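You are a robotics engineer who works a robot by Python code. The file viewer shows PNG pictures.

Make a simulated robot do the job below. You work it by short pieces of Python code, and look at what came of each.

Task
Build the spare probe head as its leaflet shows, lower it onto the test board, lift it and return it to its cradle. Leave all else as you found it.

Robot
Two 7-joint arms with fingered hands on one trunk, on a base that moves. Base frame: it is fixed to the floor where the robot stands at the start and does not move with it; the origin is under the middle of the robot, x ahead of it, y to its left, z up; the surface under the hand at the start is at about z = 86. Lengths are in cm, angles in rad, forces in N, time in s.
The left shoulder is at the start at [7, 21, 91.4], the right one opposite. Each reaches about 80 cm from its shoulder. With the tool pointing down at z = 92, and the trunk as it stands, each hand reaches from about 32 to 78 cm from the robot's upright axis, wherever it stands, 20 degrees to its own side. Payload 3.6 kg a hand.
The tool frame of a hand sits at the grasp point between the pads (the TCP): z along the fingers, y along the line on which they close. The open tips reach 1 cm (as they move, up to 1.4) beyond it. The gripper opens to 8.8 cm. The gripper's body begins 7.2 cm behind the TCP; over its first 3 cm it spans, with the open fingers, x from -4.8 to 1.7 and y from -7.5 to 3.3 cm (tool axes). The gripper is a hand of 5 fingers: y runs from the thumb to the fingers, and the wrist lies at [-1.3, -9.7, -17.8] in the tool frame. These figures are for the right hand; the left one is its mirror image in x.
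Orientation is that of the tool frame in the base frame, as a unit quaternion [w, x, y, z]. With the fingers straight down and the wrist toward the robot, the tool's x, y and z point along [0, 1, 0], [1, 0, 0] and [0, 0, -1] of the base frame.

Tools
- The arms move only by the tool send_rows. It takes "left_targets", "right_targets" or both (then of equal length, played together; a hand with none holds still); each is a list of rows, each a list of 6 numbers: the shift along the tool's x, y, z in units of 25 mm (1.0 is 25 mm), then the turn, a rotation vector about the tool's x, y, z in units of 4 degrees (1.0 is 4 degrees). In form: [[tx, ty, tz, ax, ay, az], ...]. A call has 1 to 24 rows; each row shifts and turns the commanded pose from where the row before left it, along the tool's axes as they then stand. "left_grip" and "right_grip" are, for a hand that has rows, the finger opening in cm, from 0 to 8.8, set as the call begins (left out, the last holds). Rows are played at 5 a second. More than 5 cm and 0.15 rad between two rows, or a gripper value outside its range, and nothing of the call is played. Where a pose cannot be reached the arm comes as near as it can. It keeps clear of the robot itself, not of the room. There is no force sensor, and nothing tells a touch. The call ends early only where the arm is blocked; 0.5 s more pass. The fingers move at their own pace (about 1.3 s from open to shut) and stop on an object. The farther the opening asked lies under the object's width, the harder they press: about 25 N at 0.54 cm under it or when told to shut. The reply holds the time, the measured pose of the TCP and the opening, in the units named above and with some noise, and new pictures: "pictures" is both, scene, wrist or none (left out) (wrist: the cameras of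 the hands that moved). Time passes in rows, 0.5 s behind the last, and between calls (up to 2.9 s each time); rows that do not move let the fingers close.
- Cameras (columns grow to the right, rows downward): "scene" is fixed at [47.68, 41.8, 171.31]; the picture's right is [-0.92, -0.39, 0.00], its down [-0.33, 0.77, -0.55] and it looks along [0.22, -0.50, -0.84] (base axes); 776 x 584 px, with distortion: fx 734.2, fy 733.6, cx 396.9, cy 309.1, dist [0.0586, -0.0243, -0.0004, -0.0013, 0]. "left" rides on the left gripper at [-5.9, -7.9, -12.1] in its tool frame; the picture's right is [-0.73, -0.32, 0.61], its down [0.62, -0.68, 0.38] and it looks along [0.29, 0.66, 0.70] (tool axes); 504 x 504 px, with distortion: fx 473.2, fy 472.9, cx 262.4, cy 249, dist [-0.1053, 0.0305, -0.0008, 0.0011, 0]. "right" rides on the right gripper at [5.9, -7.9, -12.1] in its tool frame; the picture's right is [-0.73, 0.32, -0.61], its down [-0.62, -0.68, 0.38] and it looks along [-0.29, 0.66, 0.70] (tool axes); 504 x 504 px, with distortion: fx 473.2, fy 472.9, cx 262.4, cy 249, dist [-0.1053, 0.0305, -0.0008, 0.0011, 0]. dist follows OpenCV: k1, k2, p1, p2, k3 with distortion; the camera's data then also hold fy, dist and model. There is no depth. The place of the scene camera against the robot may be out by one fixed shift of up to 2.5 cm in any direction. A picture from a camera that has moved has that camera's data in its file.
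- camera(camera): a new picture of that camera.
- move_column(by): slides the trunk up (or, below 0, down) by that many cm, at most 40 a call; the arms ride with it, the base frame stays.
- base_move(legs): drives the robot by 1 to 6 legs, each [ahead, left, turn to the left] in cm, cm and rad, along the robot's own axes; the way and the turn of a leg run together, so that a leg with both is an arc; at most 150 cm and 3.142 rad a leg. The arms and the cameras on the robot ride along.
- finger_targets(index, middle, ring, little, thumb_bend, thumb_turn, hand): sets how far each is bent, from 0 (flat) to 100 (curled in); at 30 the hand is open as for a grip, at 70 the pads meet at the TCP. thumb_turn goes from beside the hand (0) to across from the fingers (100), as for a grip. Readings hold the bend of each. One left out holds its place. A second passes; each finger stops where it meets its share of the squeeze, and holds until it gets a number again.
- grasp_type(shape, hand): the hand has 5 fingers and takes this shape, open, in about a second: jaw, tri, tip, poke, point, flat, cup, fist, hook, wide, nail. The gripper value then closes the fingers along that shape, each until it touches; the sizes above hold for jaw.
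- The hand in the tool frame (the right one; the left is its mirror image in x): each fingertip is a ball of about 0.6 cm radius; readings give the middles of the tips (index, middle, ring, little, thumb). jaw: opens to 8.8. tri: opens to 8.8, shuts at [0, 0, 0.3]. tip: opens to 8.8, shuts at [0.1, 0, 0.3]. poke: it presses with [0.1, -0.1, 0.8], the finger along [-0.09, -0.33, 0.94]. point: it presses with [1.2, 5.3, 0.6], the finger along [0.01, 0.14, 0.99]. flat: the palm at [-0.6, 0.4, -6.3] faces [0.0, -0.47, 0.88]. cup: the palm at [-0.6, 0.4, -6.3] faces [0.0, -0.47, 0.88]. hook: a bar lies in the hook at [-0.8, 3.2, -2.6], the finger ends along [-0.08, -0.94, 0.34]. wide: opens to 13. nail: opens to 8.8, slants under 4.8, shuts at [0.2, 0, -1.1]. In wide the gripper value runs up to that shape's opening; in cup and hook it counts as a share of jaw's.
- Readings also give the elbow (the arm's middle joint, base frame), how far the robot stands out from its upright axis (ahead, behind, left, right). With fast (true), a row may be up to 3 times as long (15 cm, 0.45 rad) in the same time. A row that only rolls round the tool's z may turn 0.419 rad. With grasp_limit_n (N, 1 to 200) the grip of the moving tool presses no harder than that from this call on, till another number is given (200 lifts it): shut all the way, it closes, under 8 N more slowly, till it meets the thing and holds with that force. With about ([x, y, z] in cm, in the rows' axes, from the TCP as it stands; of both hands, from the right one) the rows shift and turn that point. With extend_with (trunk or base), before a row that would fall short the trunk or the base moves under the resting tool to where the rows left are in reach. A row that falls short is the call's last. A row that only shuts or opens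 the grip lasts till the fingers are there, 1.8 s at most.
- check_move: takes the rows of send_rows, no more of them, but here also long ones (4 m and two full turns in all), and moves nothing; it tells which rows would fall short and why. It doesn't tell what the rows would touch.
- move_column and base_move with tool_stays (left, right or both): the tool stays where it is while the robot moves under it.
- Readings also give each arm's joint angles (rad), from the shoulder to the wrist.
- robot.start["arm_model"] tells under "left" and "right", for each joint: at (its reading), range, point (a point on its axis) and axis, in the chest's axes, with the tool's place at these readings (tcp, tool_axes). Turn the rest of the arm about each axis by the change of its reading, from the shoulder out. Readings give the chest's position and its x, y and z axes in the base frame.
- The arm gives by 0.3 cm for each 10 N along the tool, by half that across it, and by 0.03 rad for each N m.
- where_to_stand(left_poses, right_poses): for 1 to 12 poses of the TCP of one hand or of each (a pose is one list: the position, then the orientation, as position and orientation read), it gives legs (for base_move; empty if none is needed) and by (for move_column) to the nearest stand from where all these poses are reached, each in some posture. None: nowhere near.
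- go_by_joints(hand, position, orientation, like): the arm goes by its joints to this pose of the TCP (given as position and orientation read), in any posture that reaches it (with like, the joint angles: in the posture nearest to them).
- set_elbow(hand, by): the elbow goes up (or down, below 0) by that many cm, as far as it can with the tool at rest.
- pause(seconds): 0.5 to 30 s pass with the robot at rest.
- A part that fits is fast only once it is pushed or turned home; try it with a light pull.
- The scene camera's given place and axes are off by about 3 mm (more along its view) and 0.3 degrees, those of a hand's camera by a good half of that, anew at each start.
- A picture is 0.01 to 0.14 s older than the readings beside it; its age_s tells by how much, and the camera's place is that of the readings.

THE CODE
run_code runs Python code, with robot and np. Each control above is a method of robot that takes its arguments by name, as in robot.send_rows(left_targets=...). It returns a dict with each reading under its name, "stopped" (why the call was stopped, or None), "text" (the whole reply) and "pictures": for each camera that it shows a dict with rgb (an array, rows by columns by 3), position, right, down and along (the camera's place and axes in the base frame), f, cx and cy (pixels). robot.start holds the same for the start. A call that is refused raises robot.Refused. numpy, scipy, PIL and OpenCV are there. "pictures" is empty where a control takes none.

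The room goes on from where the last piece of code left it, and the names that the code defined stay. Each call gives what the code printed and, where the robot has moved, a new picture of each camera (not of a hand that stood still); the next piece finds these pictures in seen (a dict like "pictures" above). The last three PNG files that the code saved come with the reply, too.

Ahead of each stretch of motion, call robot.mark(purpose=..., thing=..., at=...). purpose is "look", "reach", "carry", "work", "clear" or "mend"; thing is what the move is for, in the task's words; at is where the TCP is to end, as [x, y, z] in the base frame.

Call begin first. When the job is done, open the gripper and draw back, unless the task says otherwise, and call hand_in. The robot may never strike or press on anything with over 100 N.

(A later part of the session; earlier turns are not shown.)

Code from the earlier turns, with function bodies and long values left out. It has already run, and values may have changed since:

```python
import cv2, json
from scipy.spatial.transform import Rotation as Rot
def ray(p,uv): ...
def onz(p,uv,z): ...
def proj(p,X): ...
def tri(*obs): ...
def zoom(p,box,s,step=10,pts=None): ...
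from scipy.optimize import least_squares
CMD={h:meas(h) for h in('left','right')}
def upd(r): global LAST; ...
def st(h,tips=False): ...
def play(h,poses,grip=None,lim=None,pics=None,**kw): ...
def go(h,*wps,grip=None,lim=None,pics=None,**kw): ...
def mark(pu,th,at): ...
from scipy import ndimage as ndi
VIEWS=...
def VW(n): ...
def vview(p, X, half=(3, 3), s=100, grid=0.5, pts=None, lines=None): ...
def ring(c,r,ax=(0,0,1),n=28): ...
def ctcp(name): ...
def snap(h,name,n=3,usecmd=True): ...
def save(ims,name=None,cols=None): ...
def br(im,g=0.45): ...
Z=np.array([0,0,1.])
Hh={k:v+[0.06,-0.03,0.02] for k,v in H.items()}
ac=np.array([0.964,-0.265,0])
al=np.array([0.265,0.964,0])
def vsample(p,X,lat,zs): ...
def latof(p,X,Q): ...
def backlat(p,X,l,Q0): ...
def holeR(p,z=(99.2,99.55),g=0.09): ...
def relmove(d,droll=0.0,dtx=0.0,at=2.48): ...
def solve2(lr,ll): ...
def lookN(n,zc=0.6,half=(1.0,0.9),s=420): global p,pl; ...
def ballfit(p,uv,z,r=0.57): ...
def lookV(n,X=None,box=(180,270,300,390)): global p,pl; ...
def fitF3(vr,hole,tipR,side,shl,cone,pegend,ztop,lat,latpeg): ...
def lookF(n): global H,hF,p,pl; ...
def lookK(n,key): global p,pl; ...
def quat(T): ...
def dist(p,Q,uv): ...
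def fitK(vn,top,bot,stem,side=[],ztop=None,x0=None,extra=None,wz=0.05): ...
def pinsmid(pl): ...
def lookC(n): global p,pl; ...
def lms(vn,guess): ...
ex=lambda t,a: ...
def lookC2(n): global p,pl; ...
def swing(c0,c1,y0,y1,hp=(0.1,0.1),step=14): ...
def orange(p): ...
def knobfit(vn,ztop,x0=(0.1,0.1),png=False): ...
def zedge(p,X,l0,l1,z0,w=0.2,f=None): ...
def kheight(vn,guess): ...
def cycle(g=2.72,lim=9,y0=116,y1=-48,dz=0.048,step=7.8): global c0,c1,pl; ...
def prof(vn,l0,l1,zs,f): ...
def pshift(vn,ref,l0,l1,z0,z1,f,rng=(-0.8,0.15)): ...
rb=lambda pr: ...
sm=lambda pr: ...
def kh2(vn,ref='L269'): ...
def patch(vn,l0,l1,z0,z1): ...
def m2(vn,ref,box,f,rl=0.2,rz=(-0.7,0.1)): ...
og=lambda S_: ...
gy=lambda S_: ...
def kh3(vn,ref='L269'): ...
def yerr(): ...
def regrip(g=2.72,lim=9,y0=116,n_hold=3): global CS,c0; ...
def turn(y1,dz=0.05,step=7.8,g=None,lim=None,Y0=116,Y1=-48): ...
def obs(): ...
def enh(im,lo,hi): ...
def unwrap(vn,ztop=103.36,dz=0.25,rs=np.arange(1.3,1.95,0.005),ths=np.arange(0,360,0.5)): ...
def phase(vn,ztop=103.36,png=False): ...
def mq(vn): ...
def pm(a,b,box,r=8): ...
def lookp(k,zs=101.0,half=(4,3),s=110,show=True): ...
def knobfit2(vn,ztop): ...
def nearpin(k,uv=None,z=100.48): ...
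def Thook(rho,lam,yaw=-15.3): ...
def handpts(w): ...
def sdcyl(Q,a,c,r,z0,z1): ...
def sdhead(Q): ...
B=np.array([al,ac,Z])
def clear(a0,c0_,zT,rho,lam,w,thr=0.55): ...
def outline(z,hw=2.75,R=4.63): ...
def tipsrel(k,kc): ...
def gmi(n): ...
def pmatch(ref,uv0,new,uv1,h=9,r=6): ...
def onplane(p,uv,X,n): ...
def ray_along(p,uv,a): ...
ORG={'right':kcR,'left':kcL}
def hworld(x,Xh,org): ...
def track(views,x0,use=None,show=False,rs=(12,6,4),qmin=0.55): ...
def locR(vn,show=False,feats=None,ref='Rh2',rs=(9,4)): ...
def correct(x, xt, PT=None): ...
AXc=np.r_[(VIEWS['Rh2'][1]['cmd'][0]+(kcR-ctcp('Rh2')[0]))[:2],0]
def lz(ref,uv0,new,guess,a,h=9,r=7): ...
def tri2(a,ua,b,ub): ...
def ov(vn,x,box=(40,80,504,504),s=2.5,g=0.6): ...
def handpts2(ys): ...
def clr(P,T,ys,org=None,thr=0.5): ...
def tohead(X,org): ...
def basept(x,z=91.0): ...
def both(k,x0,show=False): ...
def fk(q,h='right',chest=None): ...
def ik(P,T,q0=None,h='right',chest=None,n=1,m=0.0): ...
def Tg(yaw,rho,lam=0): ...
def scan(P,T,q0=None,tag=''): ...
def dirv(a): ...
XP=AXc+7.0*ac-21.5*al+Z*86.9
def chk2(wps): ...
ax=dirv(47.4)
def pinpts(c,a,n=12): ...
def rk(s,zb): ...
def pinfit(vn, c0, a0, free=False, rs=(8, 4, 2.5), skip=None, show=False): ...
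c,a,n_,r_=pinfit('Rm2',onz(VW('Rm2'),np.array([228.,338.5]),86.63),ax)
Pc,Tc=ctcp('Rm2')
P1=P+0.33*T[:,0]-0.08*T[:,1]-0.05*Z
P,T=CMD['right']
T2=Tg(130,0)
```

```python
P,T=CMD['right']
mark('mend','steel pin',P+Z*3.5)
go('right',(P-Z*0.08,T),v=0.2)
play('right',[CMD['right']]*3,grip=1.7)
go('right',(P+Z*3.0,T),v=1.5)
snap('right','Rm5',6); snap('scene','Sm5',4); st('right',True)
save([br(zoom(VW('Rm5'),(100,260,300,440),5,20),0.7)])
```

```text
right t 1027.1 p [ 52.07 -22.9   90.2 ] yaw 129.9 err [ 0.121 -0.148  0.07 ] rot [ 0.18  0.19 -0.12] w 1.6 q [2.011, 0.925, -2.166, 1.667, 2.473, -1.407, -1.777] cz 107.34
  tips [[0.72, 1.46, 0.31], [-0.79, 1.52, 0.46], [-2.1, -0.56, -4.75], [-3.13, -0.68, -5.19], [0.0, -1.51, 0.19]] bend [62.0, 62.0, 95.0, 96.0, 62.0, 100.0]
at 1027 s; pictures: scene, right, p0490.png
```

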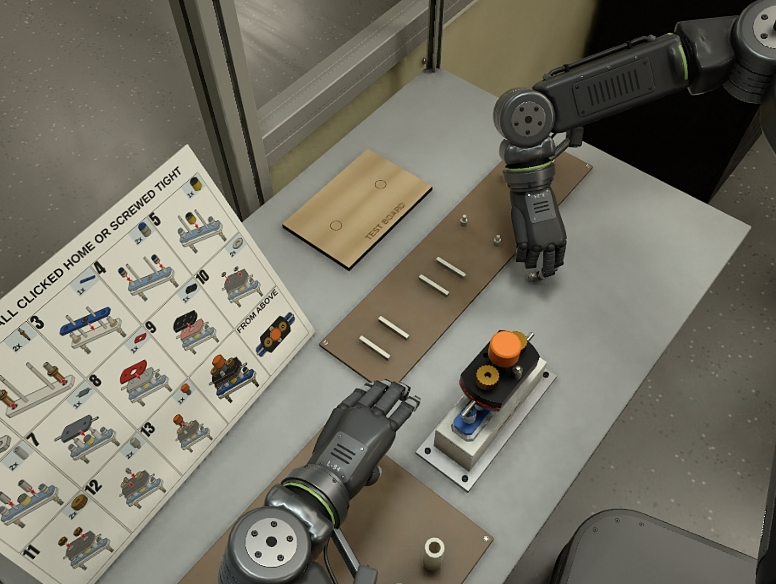

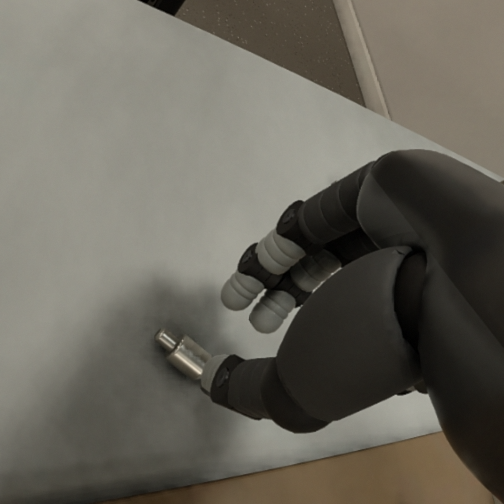

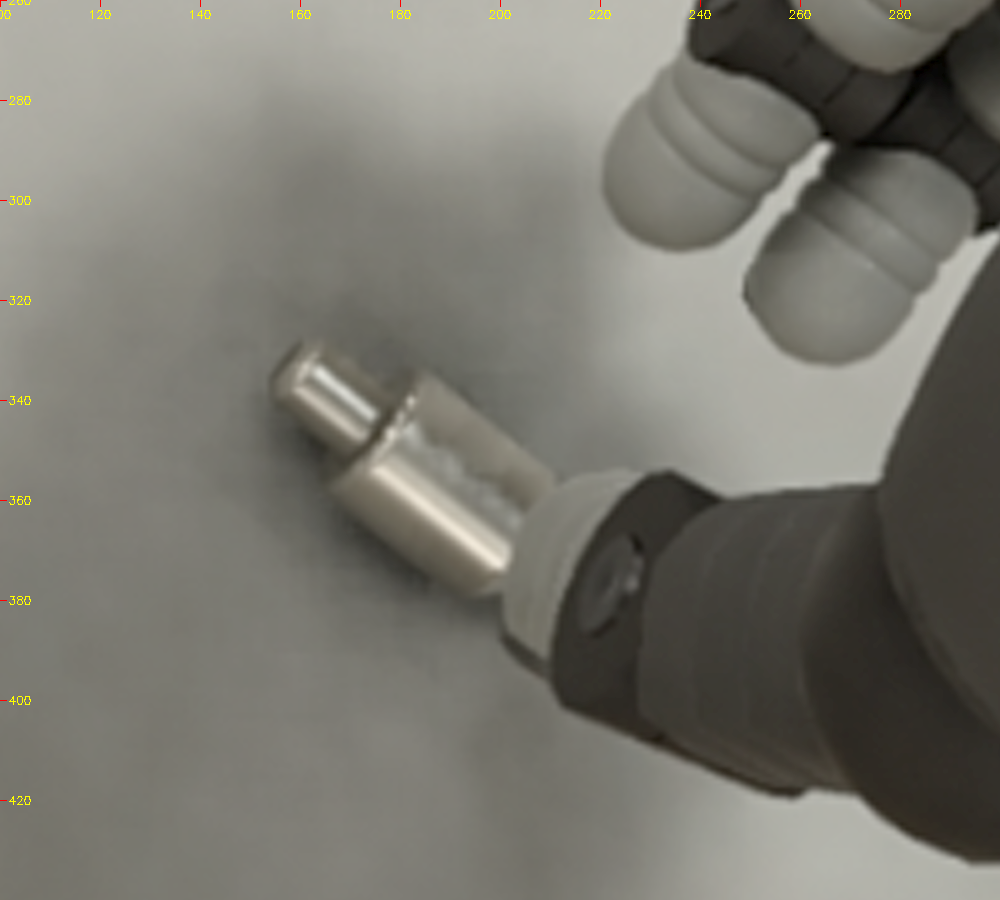

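```python
p=VW('Rm5'); q=onz(p,np.array([(159,333.2),(175,346),(202,366.5)]),86.63); print(q, np.linalg.norm(np.diff(q,axis=0),axis=1))
a=q[2]-q[0]; a/=np.linalg.norm(a); c=(q[1]+q[2])/2; print(np.degrees(np.arctan2(a[1],a[0])))
c_,a_,n_,r_=pinfit('Rm5',c,a,rs=(3,2),skip=lambda u:u[0]>200); print(c_,np.degrees(np.arctan2(a_[1],a_[0])),n_,r_)
save([br(zoom(p,(140,310,230,400),9,20,pts=proj(p,pinpts(c_,a_))),0.7)])
P,T=CMD['right']
for y2,rho in ((-45,0),(-52,0),(-58,0),(-52,-8)):
    print(y2,rho); chk2([(c+Z*3,Tg(85,0)),(c+Z*3,Tg(40,0)),(c+Z*3,Tg(-10,0)),(c+Z*1,Tg(y2,rho)),(c-Z*1.3,Tg(y2,rho))])
```

```text
[[ 50.679 -23.701  86.63 ]
 [ 51.312 -23.222  86.63 ]
 [ 52.377 -22.375  86.63 ]] [0.794 1.361]
37.97604251142116
[ 51.875 -22.78   86.63 ] 36.99202539297937 22 0.31
-45 0
every row is in reach

-52 0
every row is in reach

-58 0
every row is in reach

-52 -8
every row is in reach
at 1027 s; pictures: scene, p0491.png
```

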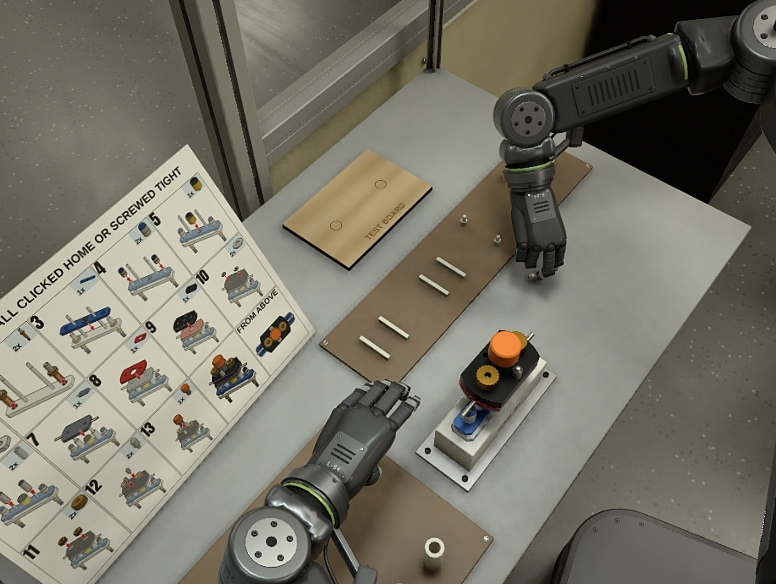

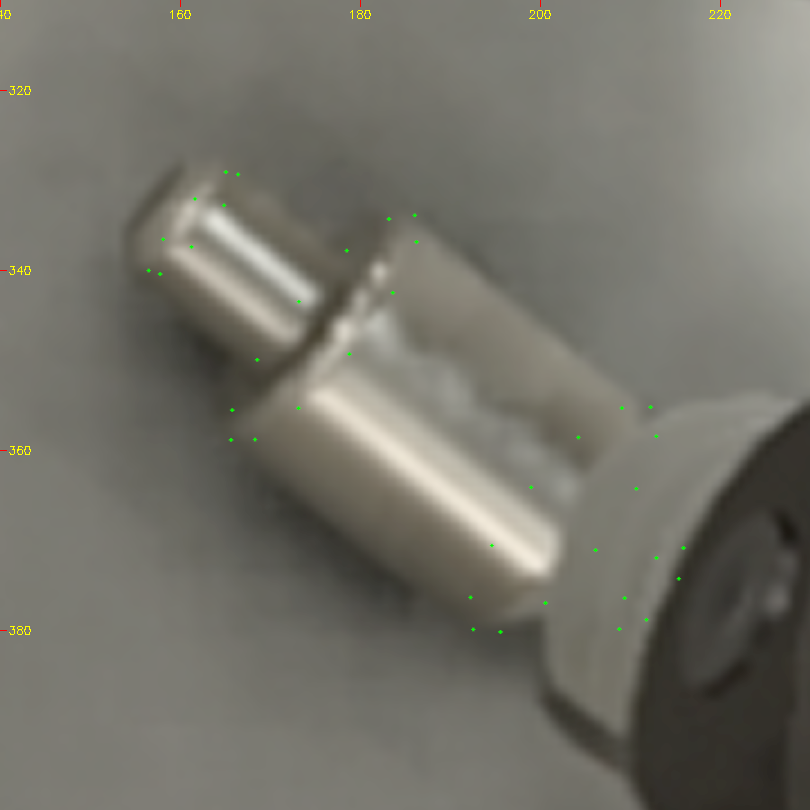

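```python
PC2=np.array([51.87,-22.78,86.63]); AX2=dirv(37.5)
TN=Tg(-52.5,-8); GP=np.array([0.22,-0.2,-1.27])
PN=PC2+0.05*AX2-TN@GP; print(PN)
mark('mend','steel pin',PN)
upd(robot.grasp_type(shape='nail',hand='right'))
go('right',(PC2+Z*3.2,Tg(40,0)),(PN+Z*3.5,Tg(-25,-4)),(PN+Z*1.3,TN),v=3,w=0.145,grip=2.4,lim=5)
snap('right','Rm6',6); st('right',True)
save([br(zoom(VW('Rm6'),(170,260,330,420),5,20,pts=proj(VW('Rm6'),pinpts(PC2,AX2))),0.7)])
```

```text
[ 51.718 -23.148  85.403]
right t 1033.9 p [ 51.69 -23.26  86.59] yaw -52.4 err [-0.028 -0.112 -0.113] rot [0.05 0.38 0.15] w 2.45 q [2.276, 0.541, -2.506, 2.208, 1.395, -1.372, 2.351] cz 107.48
  tips [[0.21, 1.79, -1.08], [-0.74, -0.33, -3.97], [-2.1, -0.56, -4.75], [-2.98, -0.74, -5.19], [0.14, -1.8, -1.04]] bend [70.0, 93.0, 95.0, 96.0, 50.0, 100.0]
at 1034 s; pictures: scene, right, p0492.png
```

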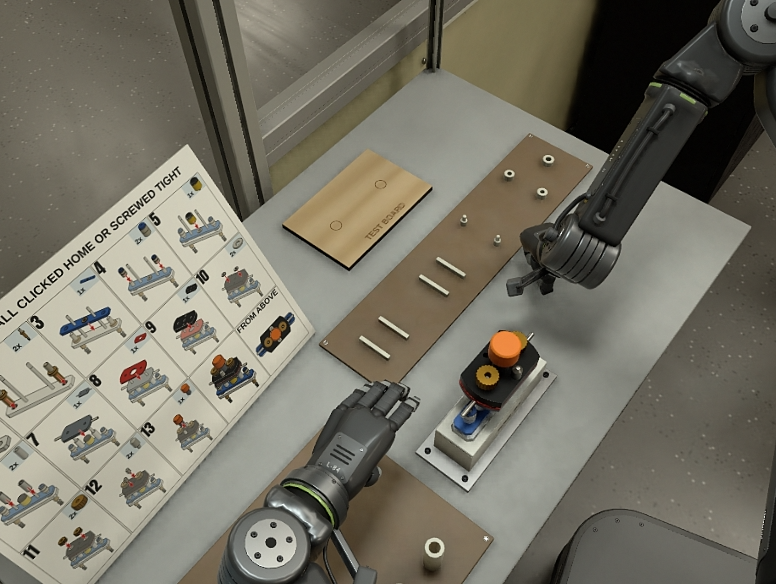

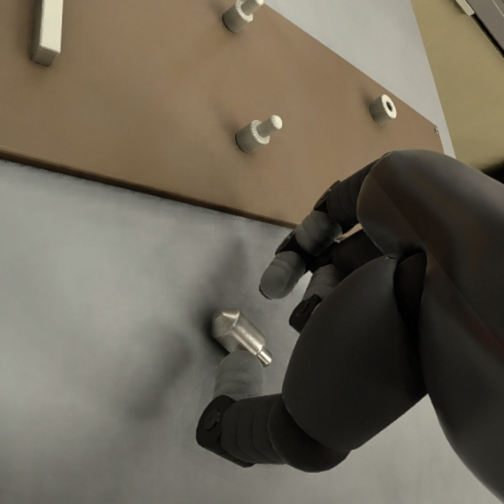

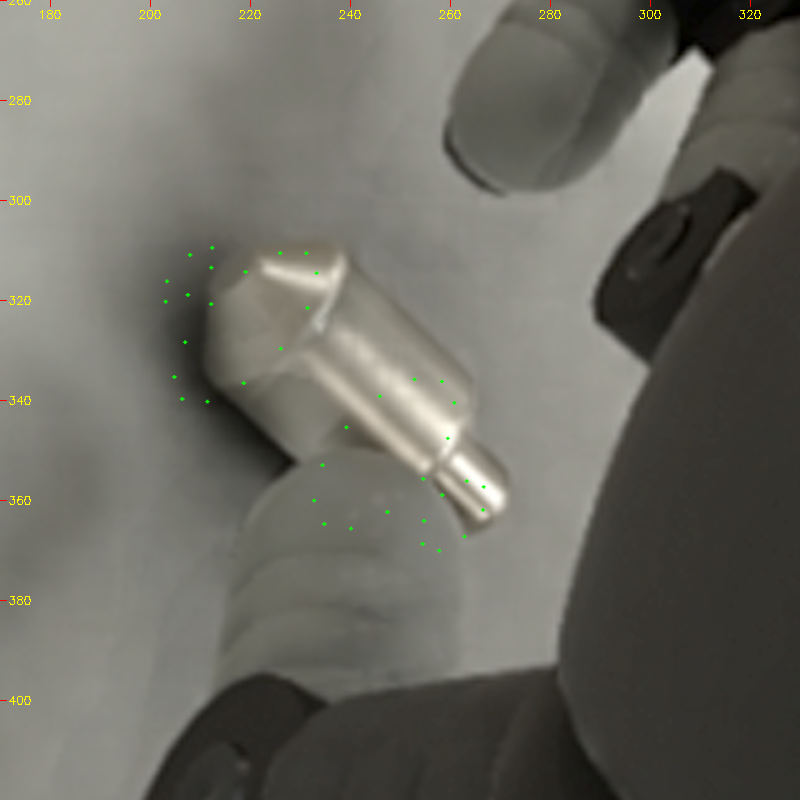

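```python
u5=np.array([(175.7,345.6),(202,366.7)]); 
p6=VW('Rm6')
u6=np.array([(225.2,323.0)])
X,e=tri((VW('Rm5'),u5[1]),(p6,u6[0])); print('cone base',X,e)
X2,e=tri((VW('Rm5'),np.array([156.8,331.5])),(p6,np.array([266.5,362.3]))); print('peg end',X2,e)
a=X-X2; print(np.linalg.norm(a),np.degrees(np.arctan2(a[1],a[0])))
Pc,Tc=ctcp('Rm6'); a[2]=0; a/=np.linalg.norm(a); c=X-0.68*a; print(c,Tc.T@(c-Pc),Tc.T@a, Pc-CMD['right'][0])
save([br(zoom(p6,(190,290,290,390),8,20,pts=proj(p6,pinpts(c,a))),0.7),br(zoom(VW('Rm5'),(135,305,235,405),8,20,pts=proj(VW('Rm5'),pinpts(c,a))),0.7)])
```

```text
cone base [ 52.399 -22.492  86.803] [array([0.1, 0.3]), array([0.1, 0.4])]
peg end [ 50.659 -23.826  86.721] [array([0.3, 1.3]), array([0.6, 1.4])]
2.1939935241947555 37.45294912867302
[ 51.859 -22.906  86.803] [ 0.248 -0.17  -0.188] [ 0.99   0.002 -0.142] [ 0.029 -0.058 -0.052]
at 1034 s; pictures: p0493.png
```

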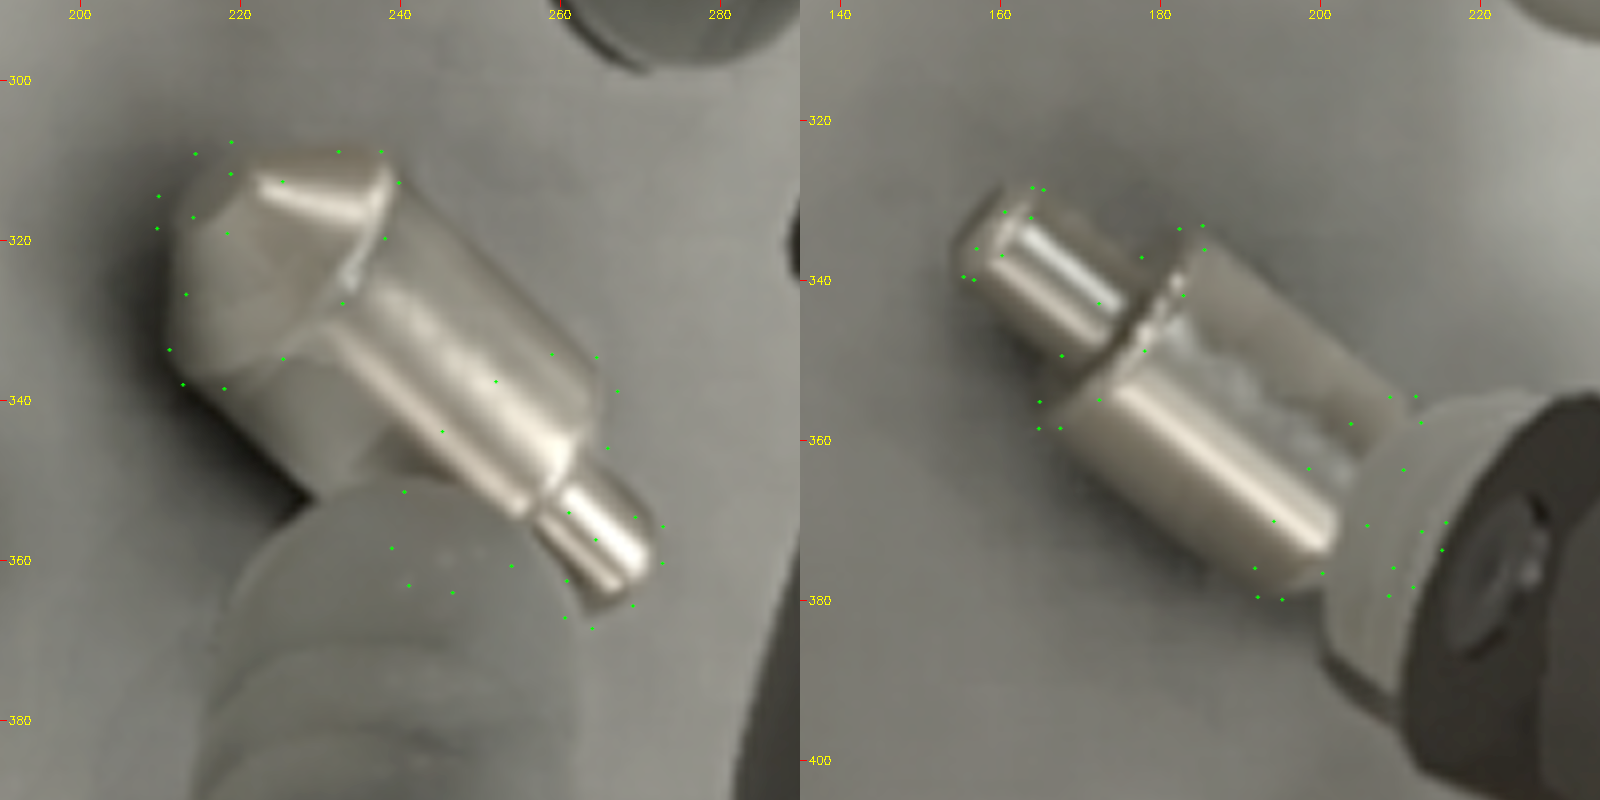

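```python
P,T=CMD['right']; P1=P-Z*1.15
mark('mend','steel pin',P1)
go('right',(P1,T),v=0.4)
snap('right','Rm7',6); st('right',True)
Pc,Tc=ctcp('Rm7'); print(Tc.T@(c-Pc))
save([br(zoom(VW('Rm7'),(190,260,320,390),6,20,pts=proj(VW('Rm7'),pinpts(c,a))),0.7),br(zoom(VW('R219'),(190,260,320,390),6,20),0.7)])
print(VIEWS['R219'][1]['last']['right_position'],VIEWS['R219'][1]['cmd'][0],VIEWS['R220'][1]['last']['right_position'],VIEWS['R220'][1]['cmd'][0])
```

```text
right t 1035.2 p [ 51.85 -23.14  85.49] yaw -52.4 err [ 0.132  0.008 -0.063] rot [0.05 0.38 0.15] w 2.45 q [2.279, 0.489, -2.559, 2.203, 1.389, -1.309, 2.386] cz 107.5
  tips [[0.21, 1.79, -1.08], [-0.74, -0.33, -3.97], [-2.1, -0.56, -4.75], [-2.98, -0.74, -5.19], [0.14, -1.8, -1.04]] bend [70.0, 93.0, 95.0, 96.0, 50.0, 100.0]
[ 0.044 -0.139 -1.309]
[69.34, -16.39, 86.4] [ 69.411 -16.355  86.192] [69.17, -16.49, 86.22] [ 69.381 -16.385  86.012]
at 1035 s; pictures: scene, right, p0494.png
```

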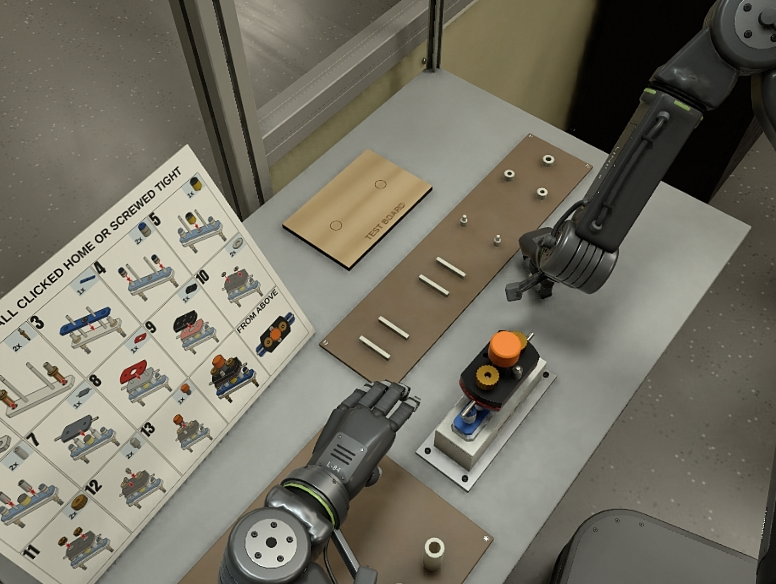

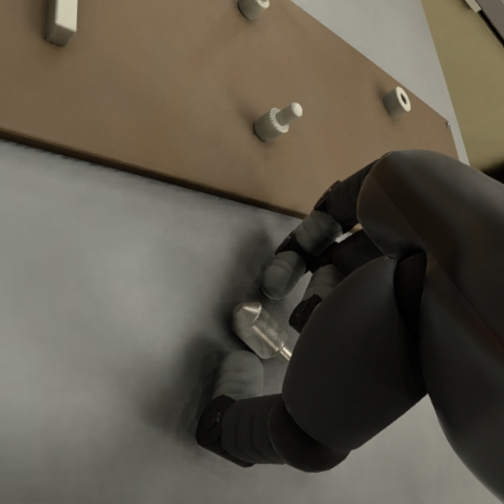

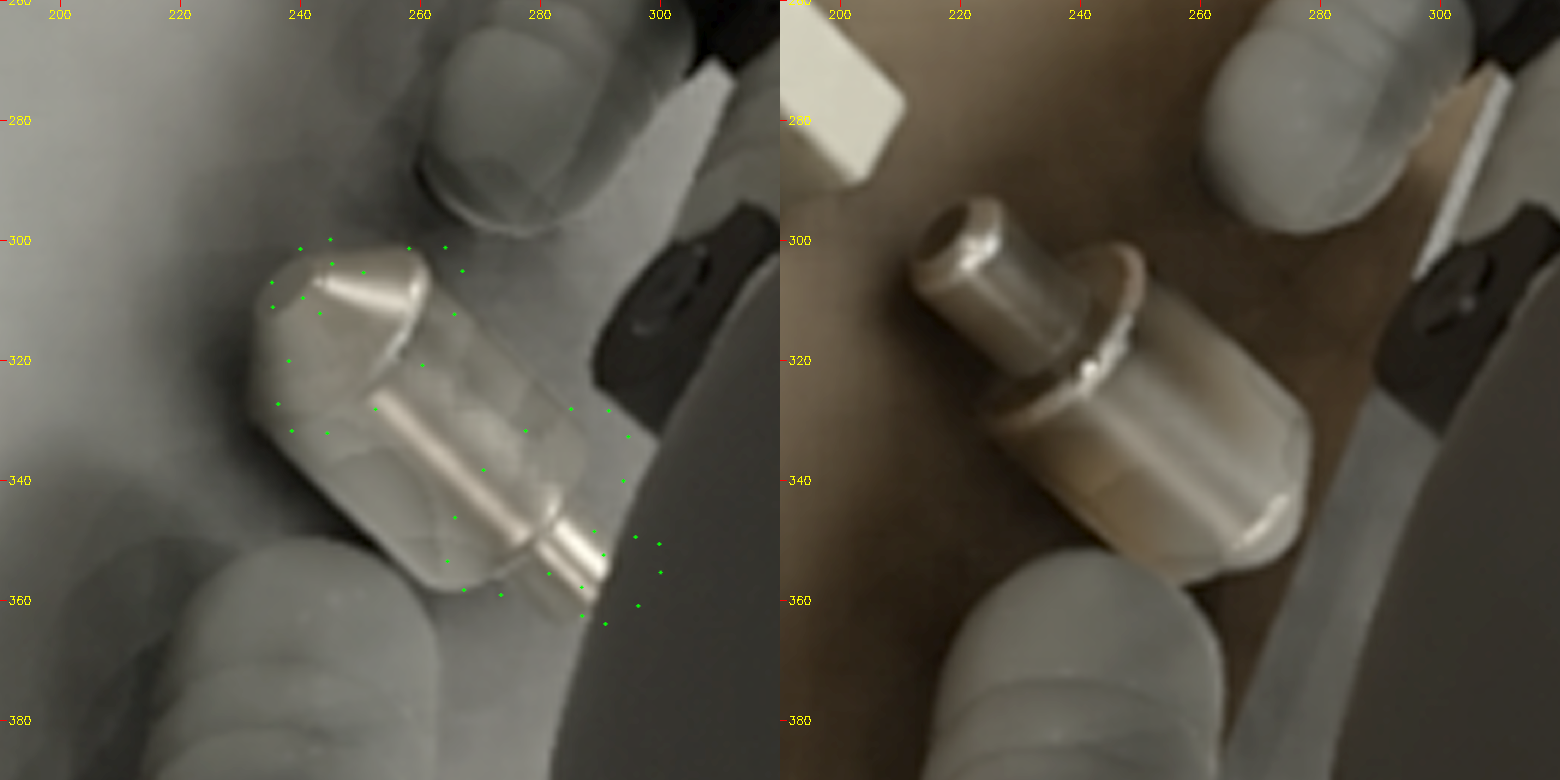

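```python
P,T=CMD['right']
mark('mend','steel pin',P+Z*1.2)
play('right',[(P,T)]*3,grip=0,lim=5)
snap('right','Rm8',6); st('right',True)
go('right',(P+Z*1.2,T),v=0.6)
snap('right','Rm9',6); st('right',True)
save([br(zoom(VW('Rm8'),(190,260,320,390),6,20),0.7),br(zoom(VW('Rm9'),(190,260,320,390),6,20),0.7)])
```

```text
right t 1036.8 p [ 51.82 -23.18  85.45] yaw -52.4 err [ 0.102 -0.032 -0.103] rot [0.05 0.38 0.15] w 0.88 q [2.279, 0.49, -2.56, 2.204, 1.388, -1.309, 2.386] cz 107.5
  tips [[0.3, 0.75, -1.1], [-0.7, -0.33, -4.37], [-2.06, -0.6, -4.98], [-3.0, -0.75, -5.5], [0.16, -1.24, -1.19]] bend [75.0, 96.0, 98.0, 99.0, 50.0, 100.0]
right t 1037.9 p [ 51.76 -23.1   86.75] yaw -52.4 err [ 0.042  0.048 -0.003] rot [0.05 0.38 0.15] w 0.79 q [2.309, 0.503, -2.548, 2.208, 1.415, -1.321, 2.358] cz 107.49
  tips [[0.3, 0.75, -1.1], [-0.68, -0.34, -4.6], [-2.06, -0.33, -5.22], [-3.09, -0.49, -5.77], [0.09, -1.2, -1.19]] bend [74.0, 98.0, 100.0, 100.0, 50.0, 100.0]
at 1038 s; pictures: scene, right, p0495.png
```

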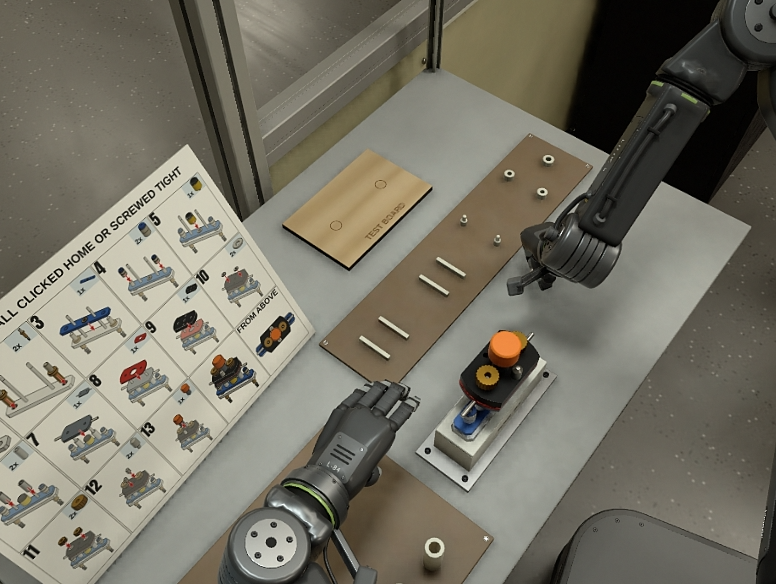

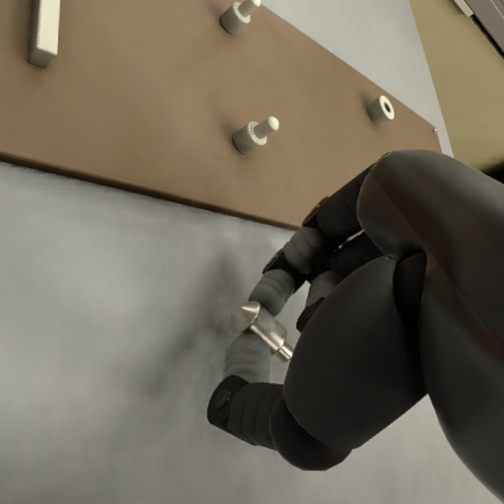

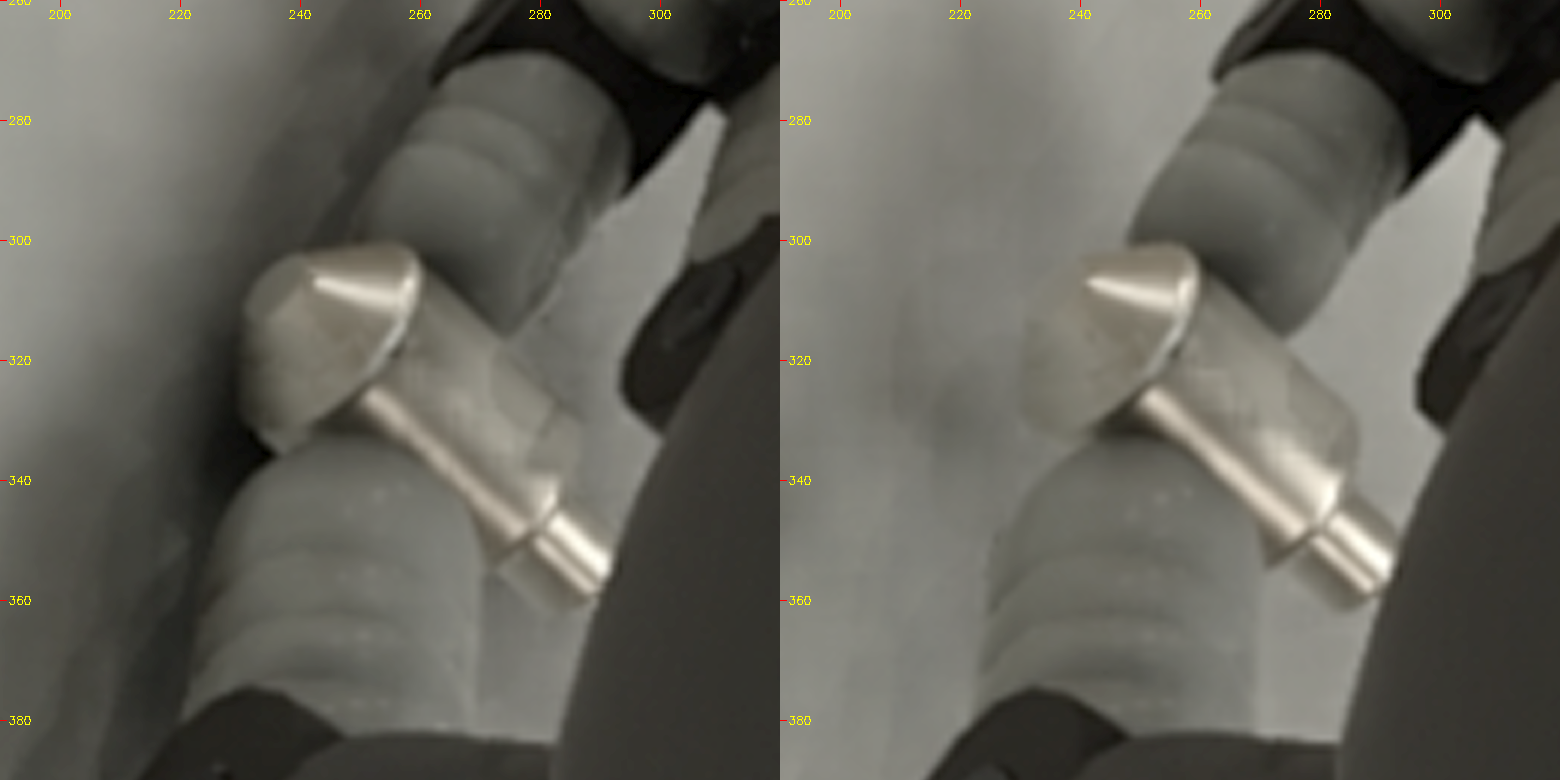

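```python
p=VW('Rm9'); Pc,Tc=ctcp('Rm9')
def ontoolx(uv,x):
    d=Tc.T@ray(p,np.array(uv,float)); o=Tc.T@(p['position']-Pc); return o+d*(x-o[0])/d[0]
save([br(zoom(p,(190,200,350,480),4,20),0.45)])
for nm,uv,x in (('IP disc',(219,400),0.85),('DIP disc',(270,262),0.95),('PIP disc',(311,212),1.1)): print(nm,ontoolx(uv,x).round(2))
```

```text
IP disc [ 0.85 -3.17 -1.91]
DIP disc [ 0.95  1.92 -1.53]
PIP disc [ 1.1   3.22 -3.16]
at 1038 s; pictures: p0496.png
```

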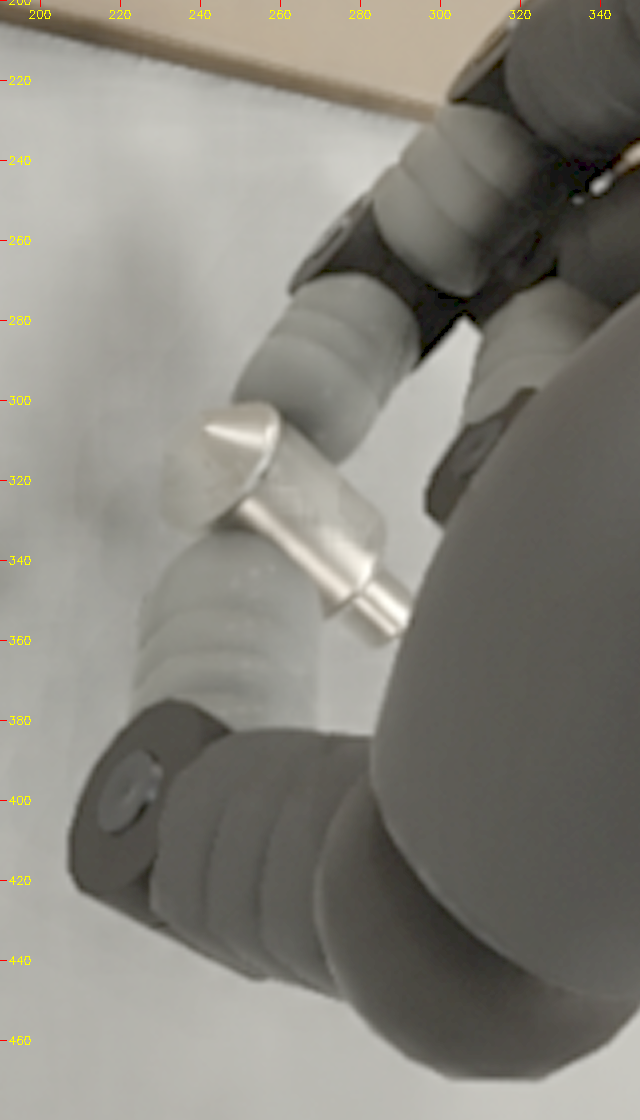

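```python
GC=np.array([0.17,-0.19,-1.25]); GA=np.array([0.99,0,-0.14])
def pinpose(a,c,z,yaw,rho,lam=0):
    T=Tg(yaw,rho,lam); return (AXc+a*al+c*ac+Z*z-T@GC,T)
way=[(np.array([53,-21,93.]),Tg(-30,5)),(np.array([55.5,-13,100.]),Tg(20,45)),pinpose(-2.5,4.6,101.2,54,78)]
for yaw in (64,66,68,70):
    print(yaw); chk2(way+[pinpose(0,3.3,100.6,yaw-1,86),pinpose(0,2.25,100.35,yaw,88),pinpose(0,2.05,99.7,yaw,84)])
print(Tg(65,82)@GA)
```

```text
64
every row is in reach

66
every row is in reach

68
every row is in reach

70
every row is in reach

[ 0.001 -0.     1.   ]
at 1038 s; pictures: scene
```

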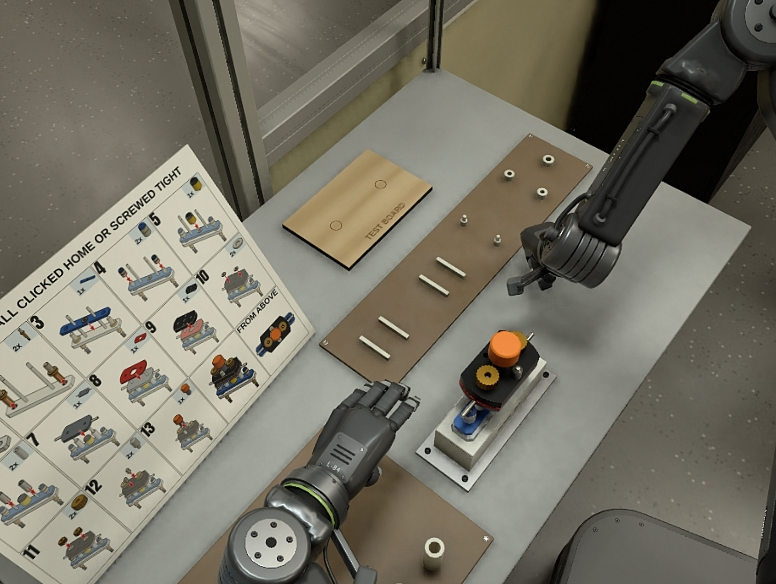

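```python
P,T=CMD['right']; hv=pinpose(0,3.5,100.6,66,86)
mark('mend','steel pin',hv[0])
go('right',(P+Z*2,T),*way,hv,v=3,w=0.12)
im=lookp('m10',zs=100.5,half=(4.5,3),s=110,show=False)
ps_=lambda k:(lambda Pc,Tc:(Pc+Tc@GC,Tc@GA))(*ctcp(k))
c,a=ps_('Rm10'); print((c-AXc)@B.T,a@B.T)
HOLE=ORG['right']+2.05*ac+Z*98.6
save([im,br(zoom(VW('Rm10'),(150,230,350,430),3.3,20,pts=proj(VW('Rm10'),np.vstack([pinpts(c,a),ring(HOLE,0.33,n=12)]))),0.5)])
```

```text
right t 1043.9 p [ 53.34  -0.53 100.34] yaw 65.7 err [ 0.119 -0.108 -0.003] rot [-0.01  0.19 -0.26] w 0.66 q [1.203, 0.52, -1.185, 1.325, 2.705, -1.358, 0.077] cz 107.51
  tips [[0.3, 0.75, -1.1], [-0.76, -0.3, -4.53], [-2.09, -0.51, -5.08], [-3.02, -0.56, -5.73], [0.16, -1.21, -1.11]] bend [74.0, 97.0, 99.0, 100.0, 50.0, 100.0]
[ -0.091   3.6   100.573] [-0.009  0.072  0.997]
at 1044 s; pictures: scene, right, p0497.png
```

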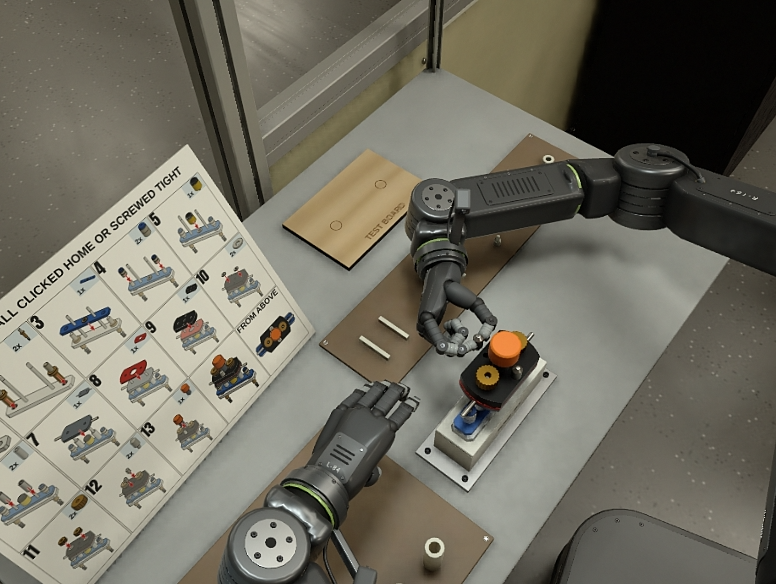

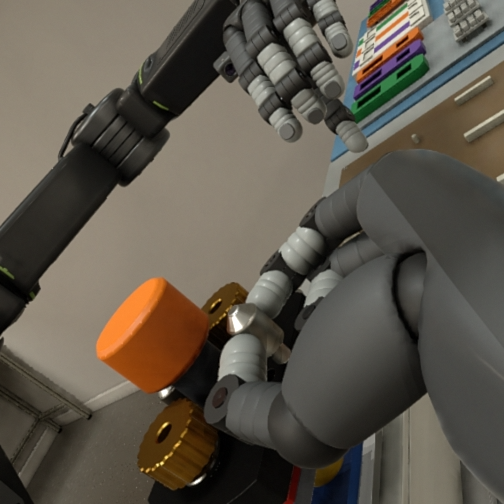

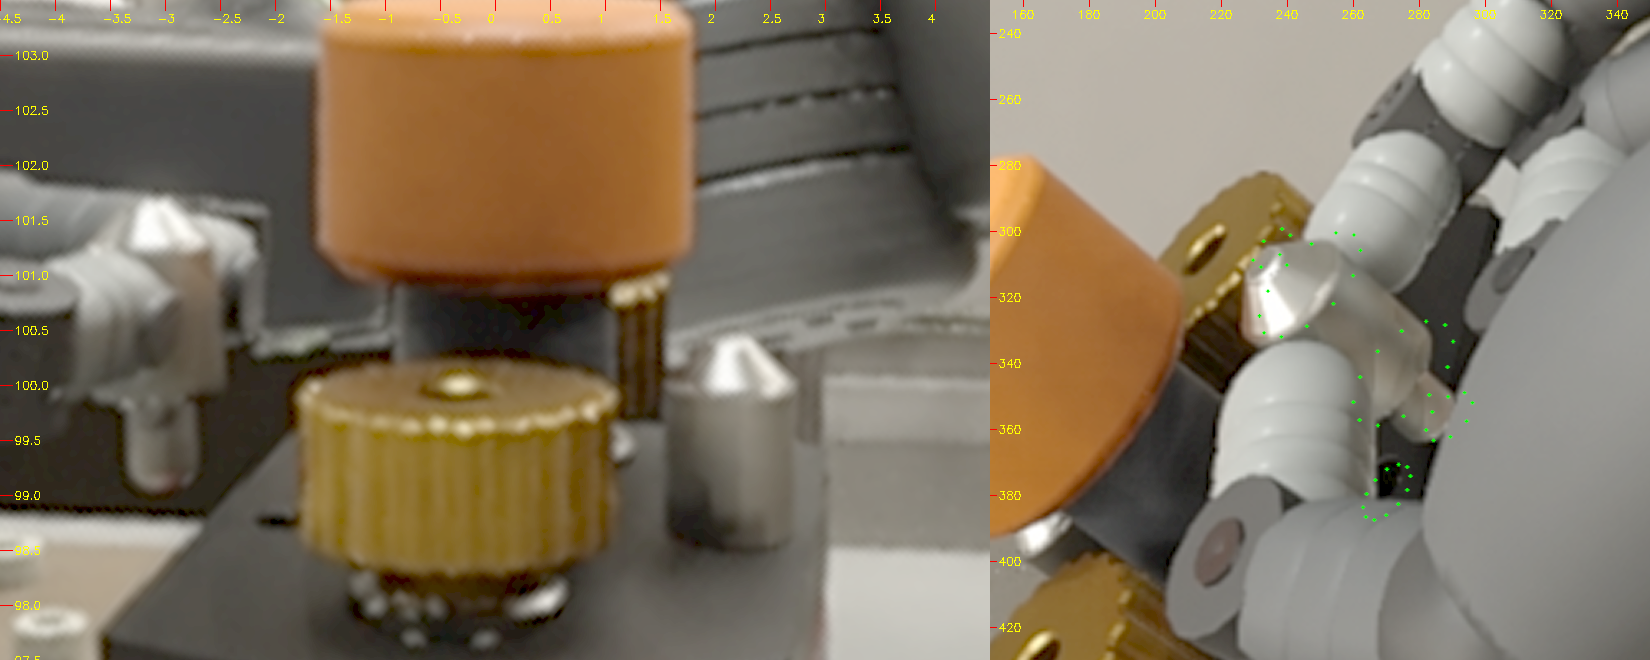

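```python
snap('right','Rm10',16); 
Xv=Hh['kC'].copy(); 
def lz(k,s=260):
    X=ORG['left']+2.5*ac+Z*99.9; return br(vview(VW('L'+k),X,(1.8,1.9),s,0.25),0.45),X
imL,XL=lz('m10')
save([imL,br(zoom(VW('Rm10'),(222,292,312,392),10,10),0.4)])
```

```text
at 1044 s; pictures: p0498.png
```

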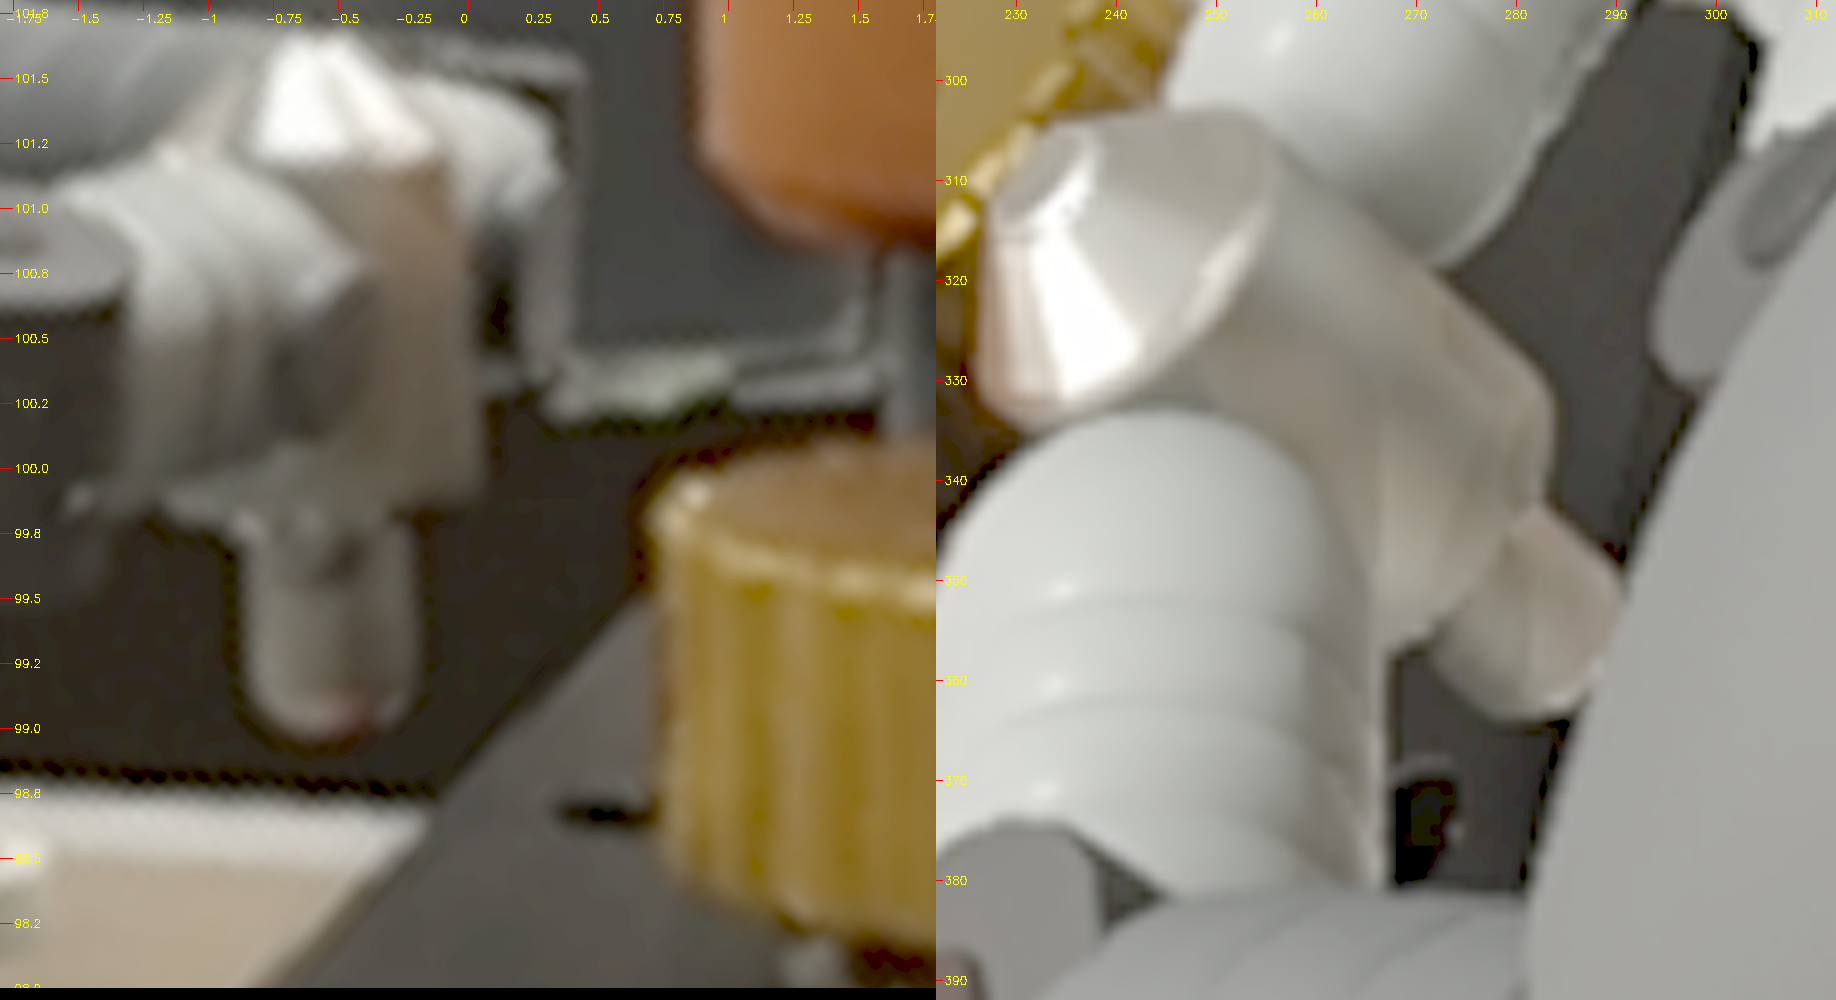

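```python
def Lpix(k,t,z,X=None):
    X=XL if X is None else X; p=VW('L'+k); d=X-p['position']; d[2]=0; d/=np.linalg.norm(d); e=np.array([d[1],-d[0],0]); Q=X+e*t; Q[2]=z; return proj(p,Q)
def T3(k,lt,ruv):
    X,e=tri((VW('L'+k),Lpix(k,*lt)),(VW('R'+k),np.array(ruv,float))); return X,e
ap,e1=T3('m10',(-0.63,101.66),(232.7,310.5)); pg,e2=T3('m10',(-0.52,99.02),(283,356.5)); ho,e3=T3('m10',(0.66,98.66),(268.5,378))
hd=lambda X:((X-AXc)@B.T).round(2)
print(hd(ap),e1,hd(pg),e2,hd(ho),e3,np.linalg.norm(ap-pg))
print('right only hole',hd(onz(VW('Rm10'),np.array([268.5,378.]),98.6)))
Pc,Tc=ctcp('Rm10'); print('in tool',Tc.T@(ap-Pc),Tc.T@(pg-Pc))
print(hd(VW('Lm10')['position']),hd(VW('Rm10')['position']))
```

```text
[  0.01   3.31 101.6 ] [array([-0. ,  0.4]), array([-0.9,  0. ])] [ 0.19  3.09 99.02] [array([ 0.2, -0.8]), array([ 1.4, -0.3])] [-0.04  1.99 98.62] [array([-0.1,  0.5]), array([-0.8,  0.1])] 2.590813763724421
right only hole [-0.03  2.01 98.6 ]
in tool [ 1.211 -0.137 -1.013] [-1.342  0.011 -0.597]
[ 27.41  -3.65 105.39] [ -9.37  12.84 107.  ]
at 1044 s; pictures: none, as the robot has not moved
```

```python
P,T=CMD['right']; P1=P-0.17*al-0.9*ac-0.17*Z
mark('mend','steel pin',P1)
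go('right',(P1,T),v=0.3)
HF=[((163,432),12),((224,304),10),((150,280),10),((103,350),10)]
def holeR(k):
    # the hole in the right view, carried over from Rm10 by the head's own features
    p0,p=VW('Rm10'),VW('R'+k); ds=[]
    for (uv,hh),z in zip(HF,(100.44,100.44,103.3,103.3)):
        X=onz(p0,np.array(uv,float),z); u=proj(p,X); u1,q=pmatch('Rm10',uv,'R'+k,u,hh,7)
        if q>0.8: ds.append(u1-u)
    ds=np.array(ds); return proj(p,onz(p0,np.array([268.5,378.]),98.6))+np.median(ds,0),ds.round(1).tolist()
def look2(k):
    lookp(k,show=False); snap('right','R'+k,12); h,ds=holeR(k); print('hole px',h,ds)
    for nm,uv,hh in (('apex',(236,314),9),('peg',(280,352),7)): print(nm,pmatch('Rm10',uv,'R'+k,uv,hh,5))
    imL,_=lz(k); save([imL,br(zoom(VW('R'+k),(222,292,312,392),10,10,pts=[h]),0.4)]); return h
h=look2('m11')
```

```text
right t 1045.0 p [ 52.45  -0.5  100.07] yaw 65.7 err [ 0.141 -0.152 -0.103] rot [-0.01  0.19 -0.26] w 0.66 q [1.187, 0.541, -1.183, 1.377, 2.7, -1.328, 0.084] cz 107.51
  tips [[0.3, 0.75, -1.1], [-0.76, -0.3, -4.53], [-2.09, -0.51, -5.08], [-3.02, -0.56, -5.73], [0.16, -1.21, -1.11]] bend [74.0, 97.0, 99.0, 100.0, 50.0, 100.0]
hole px [286.006 363.241] [[2.5, 0.6], [0.9, 1.6], [3.2, 0.0], [1.7, 1.1]]
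apex (array([236.101, 314.144]), np.float32(0.95864516))
peg (array([280.264, 351.557]), np.float32(0.7634098))
at 1045 s; pictures: scene, right, p0499.png
```

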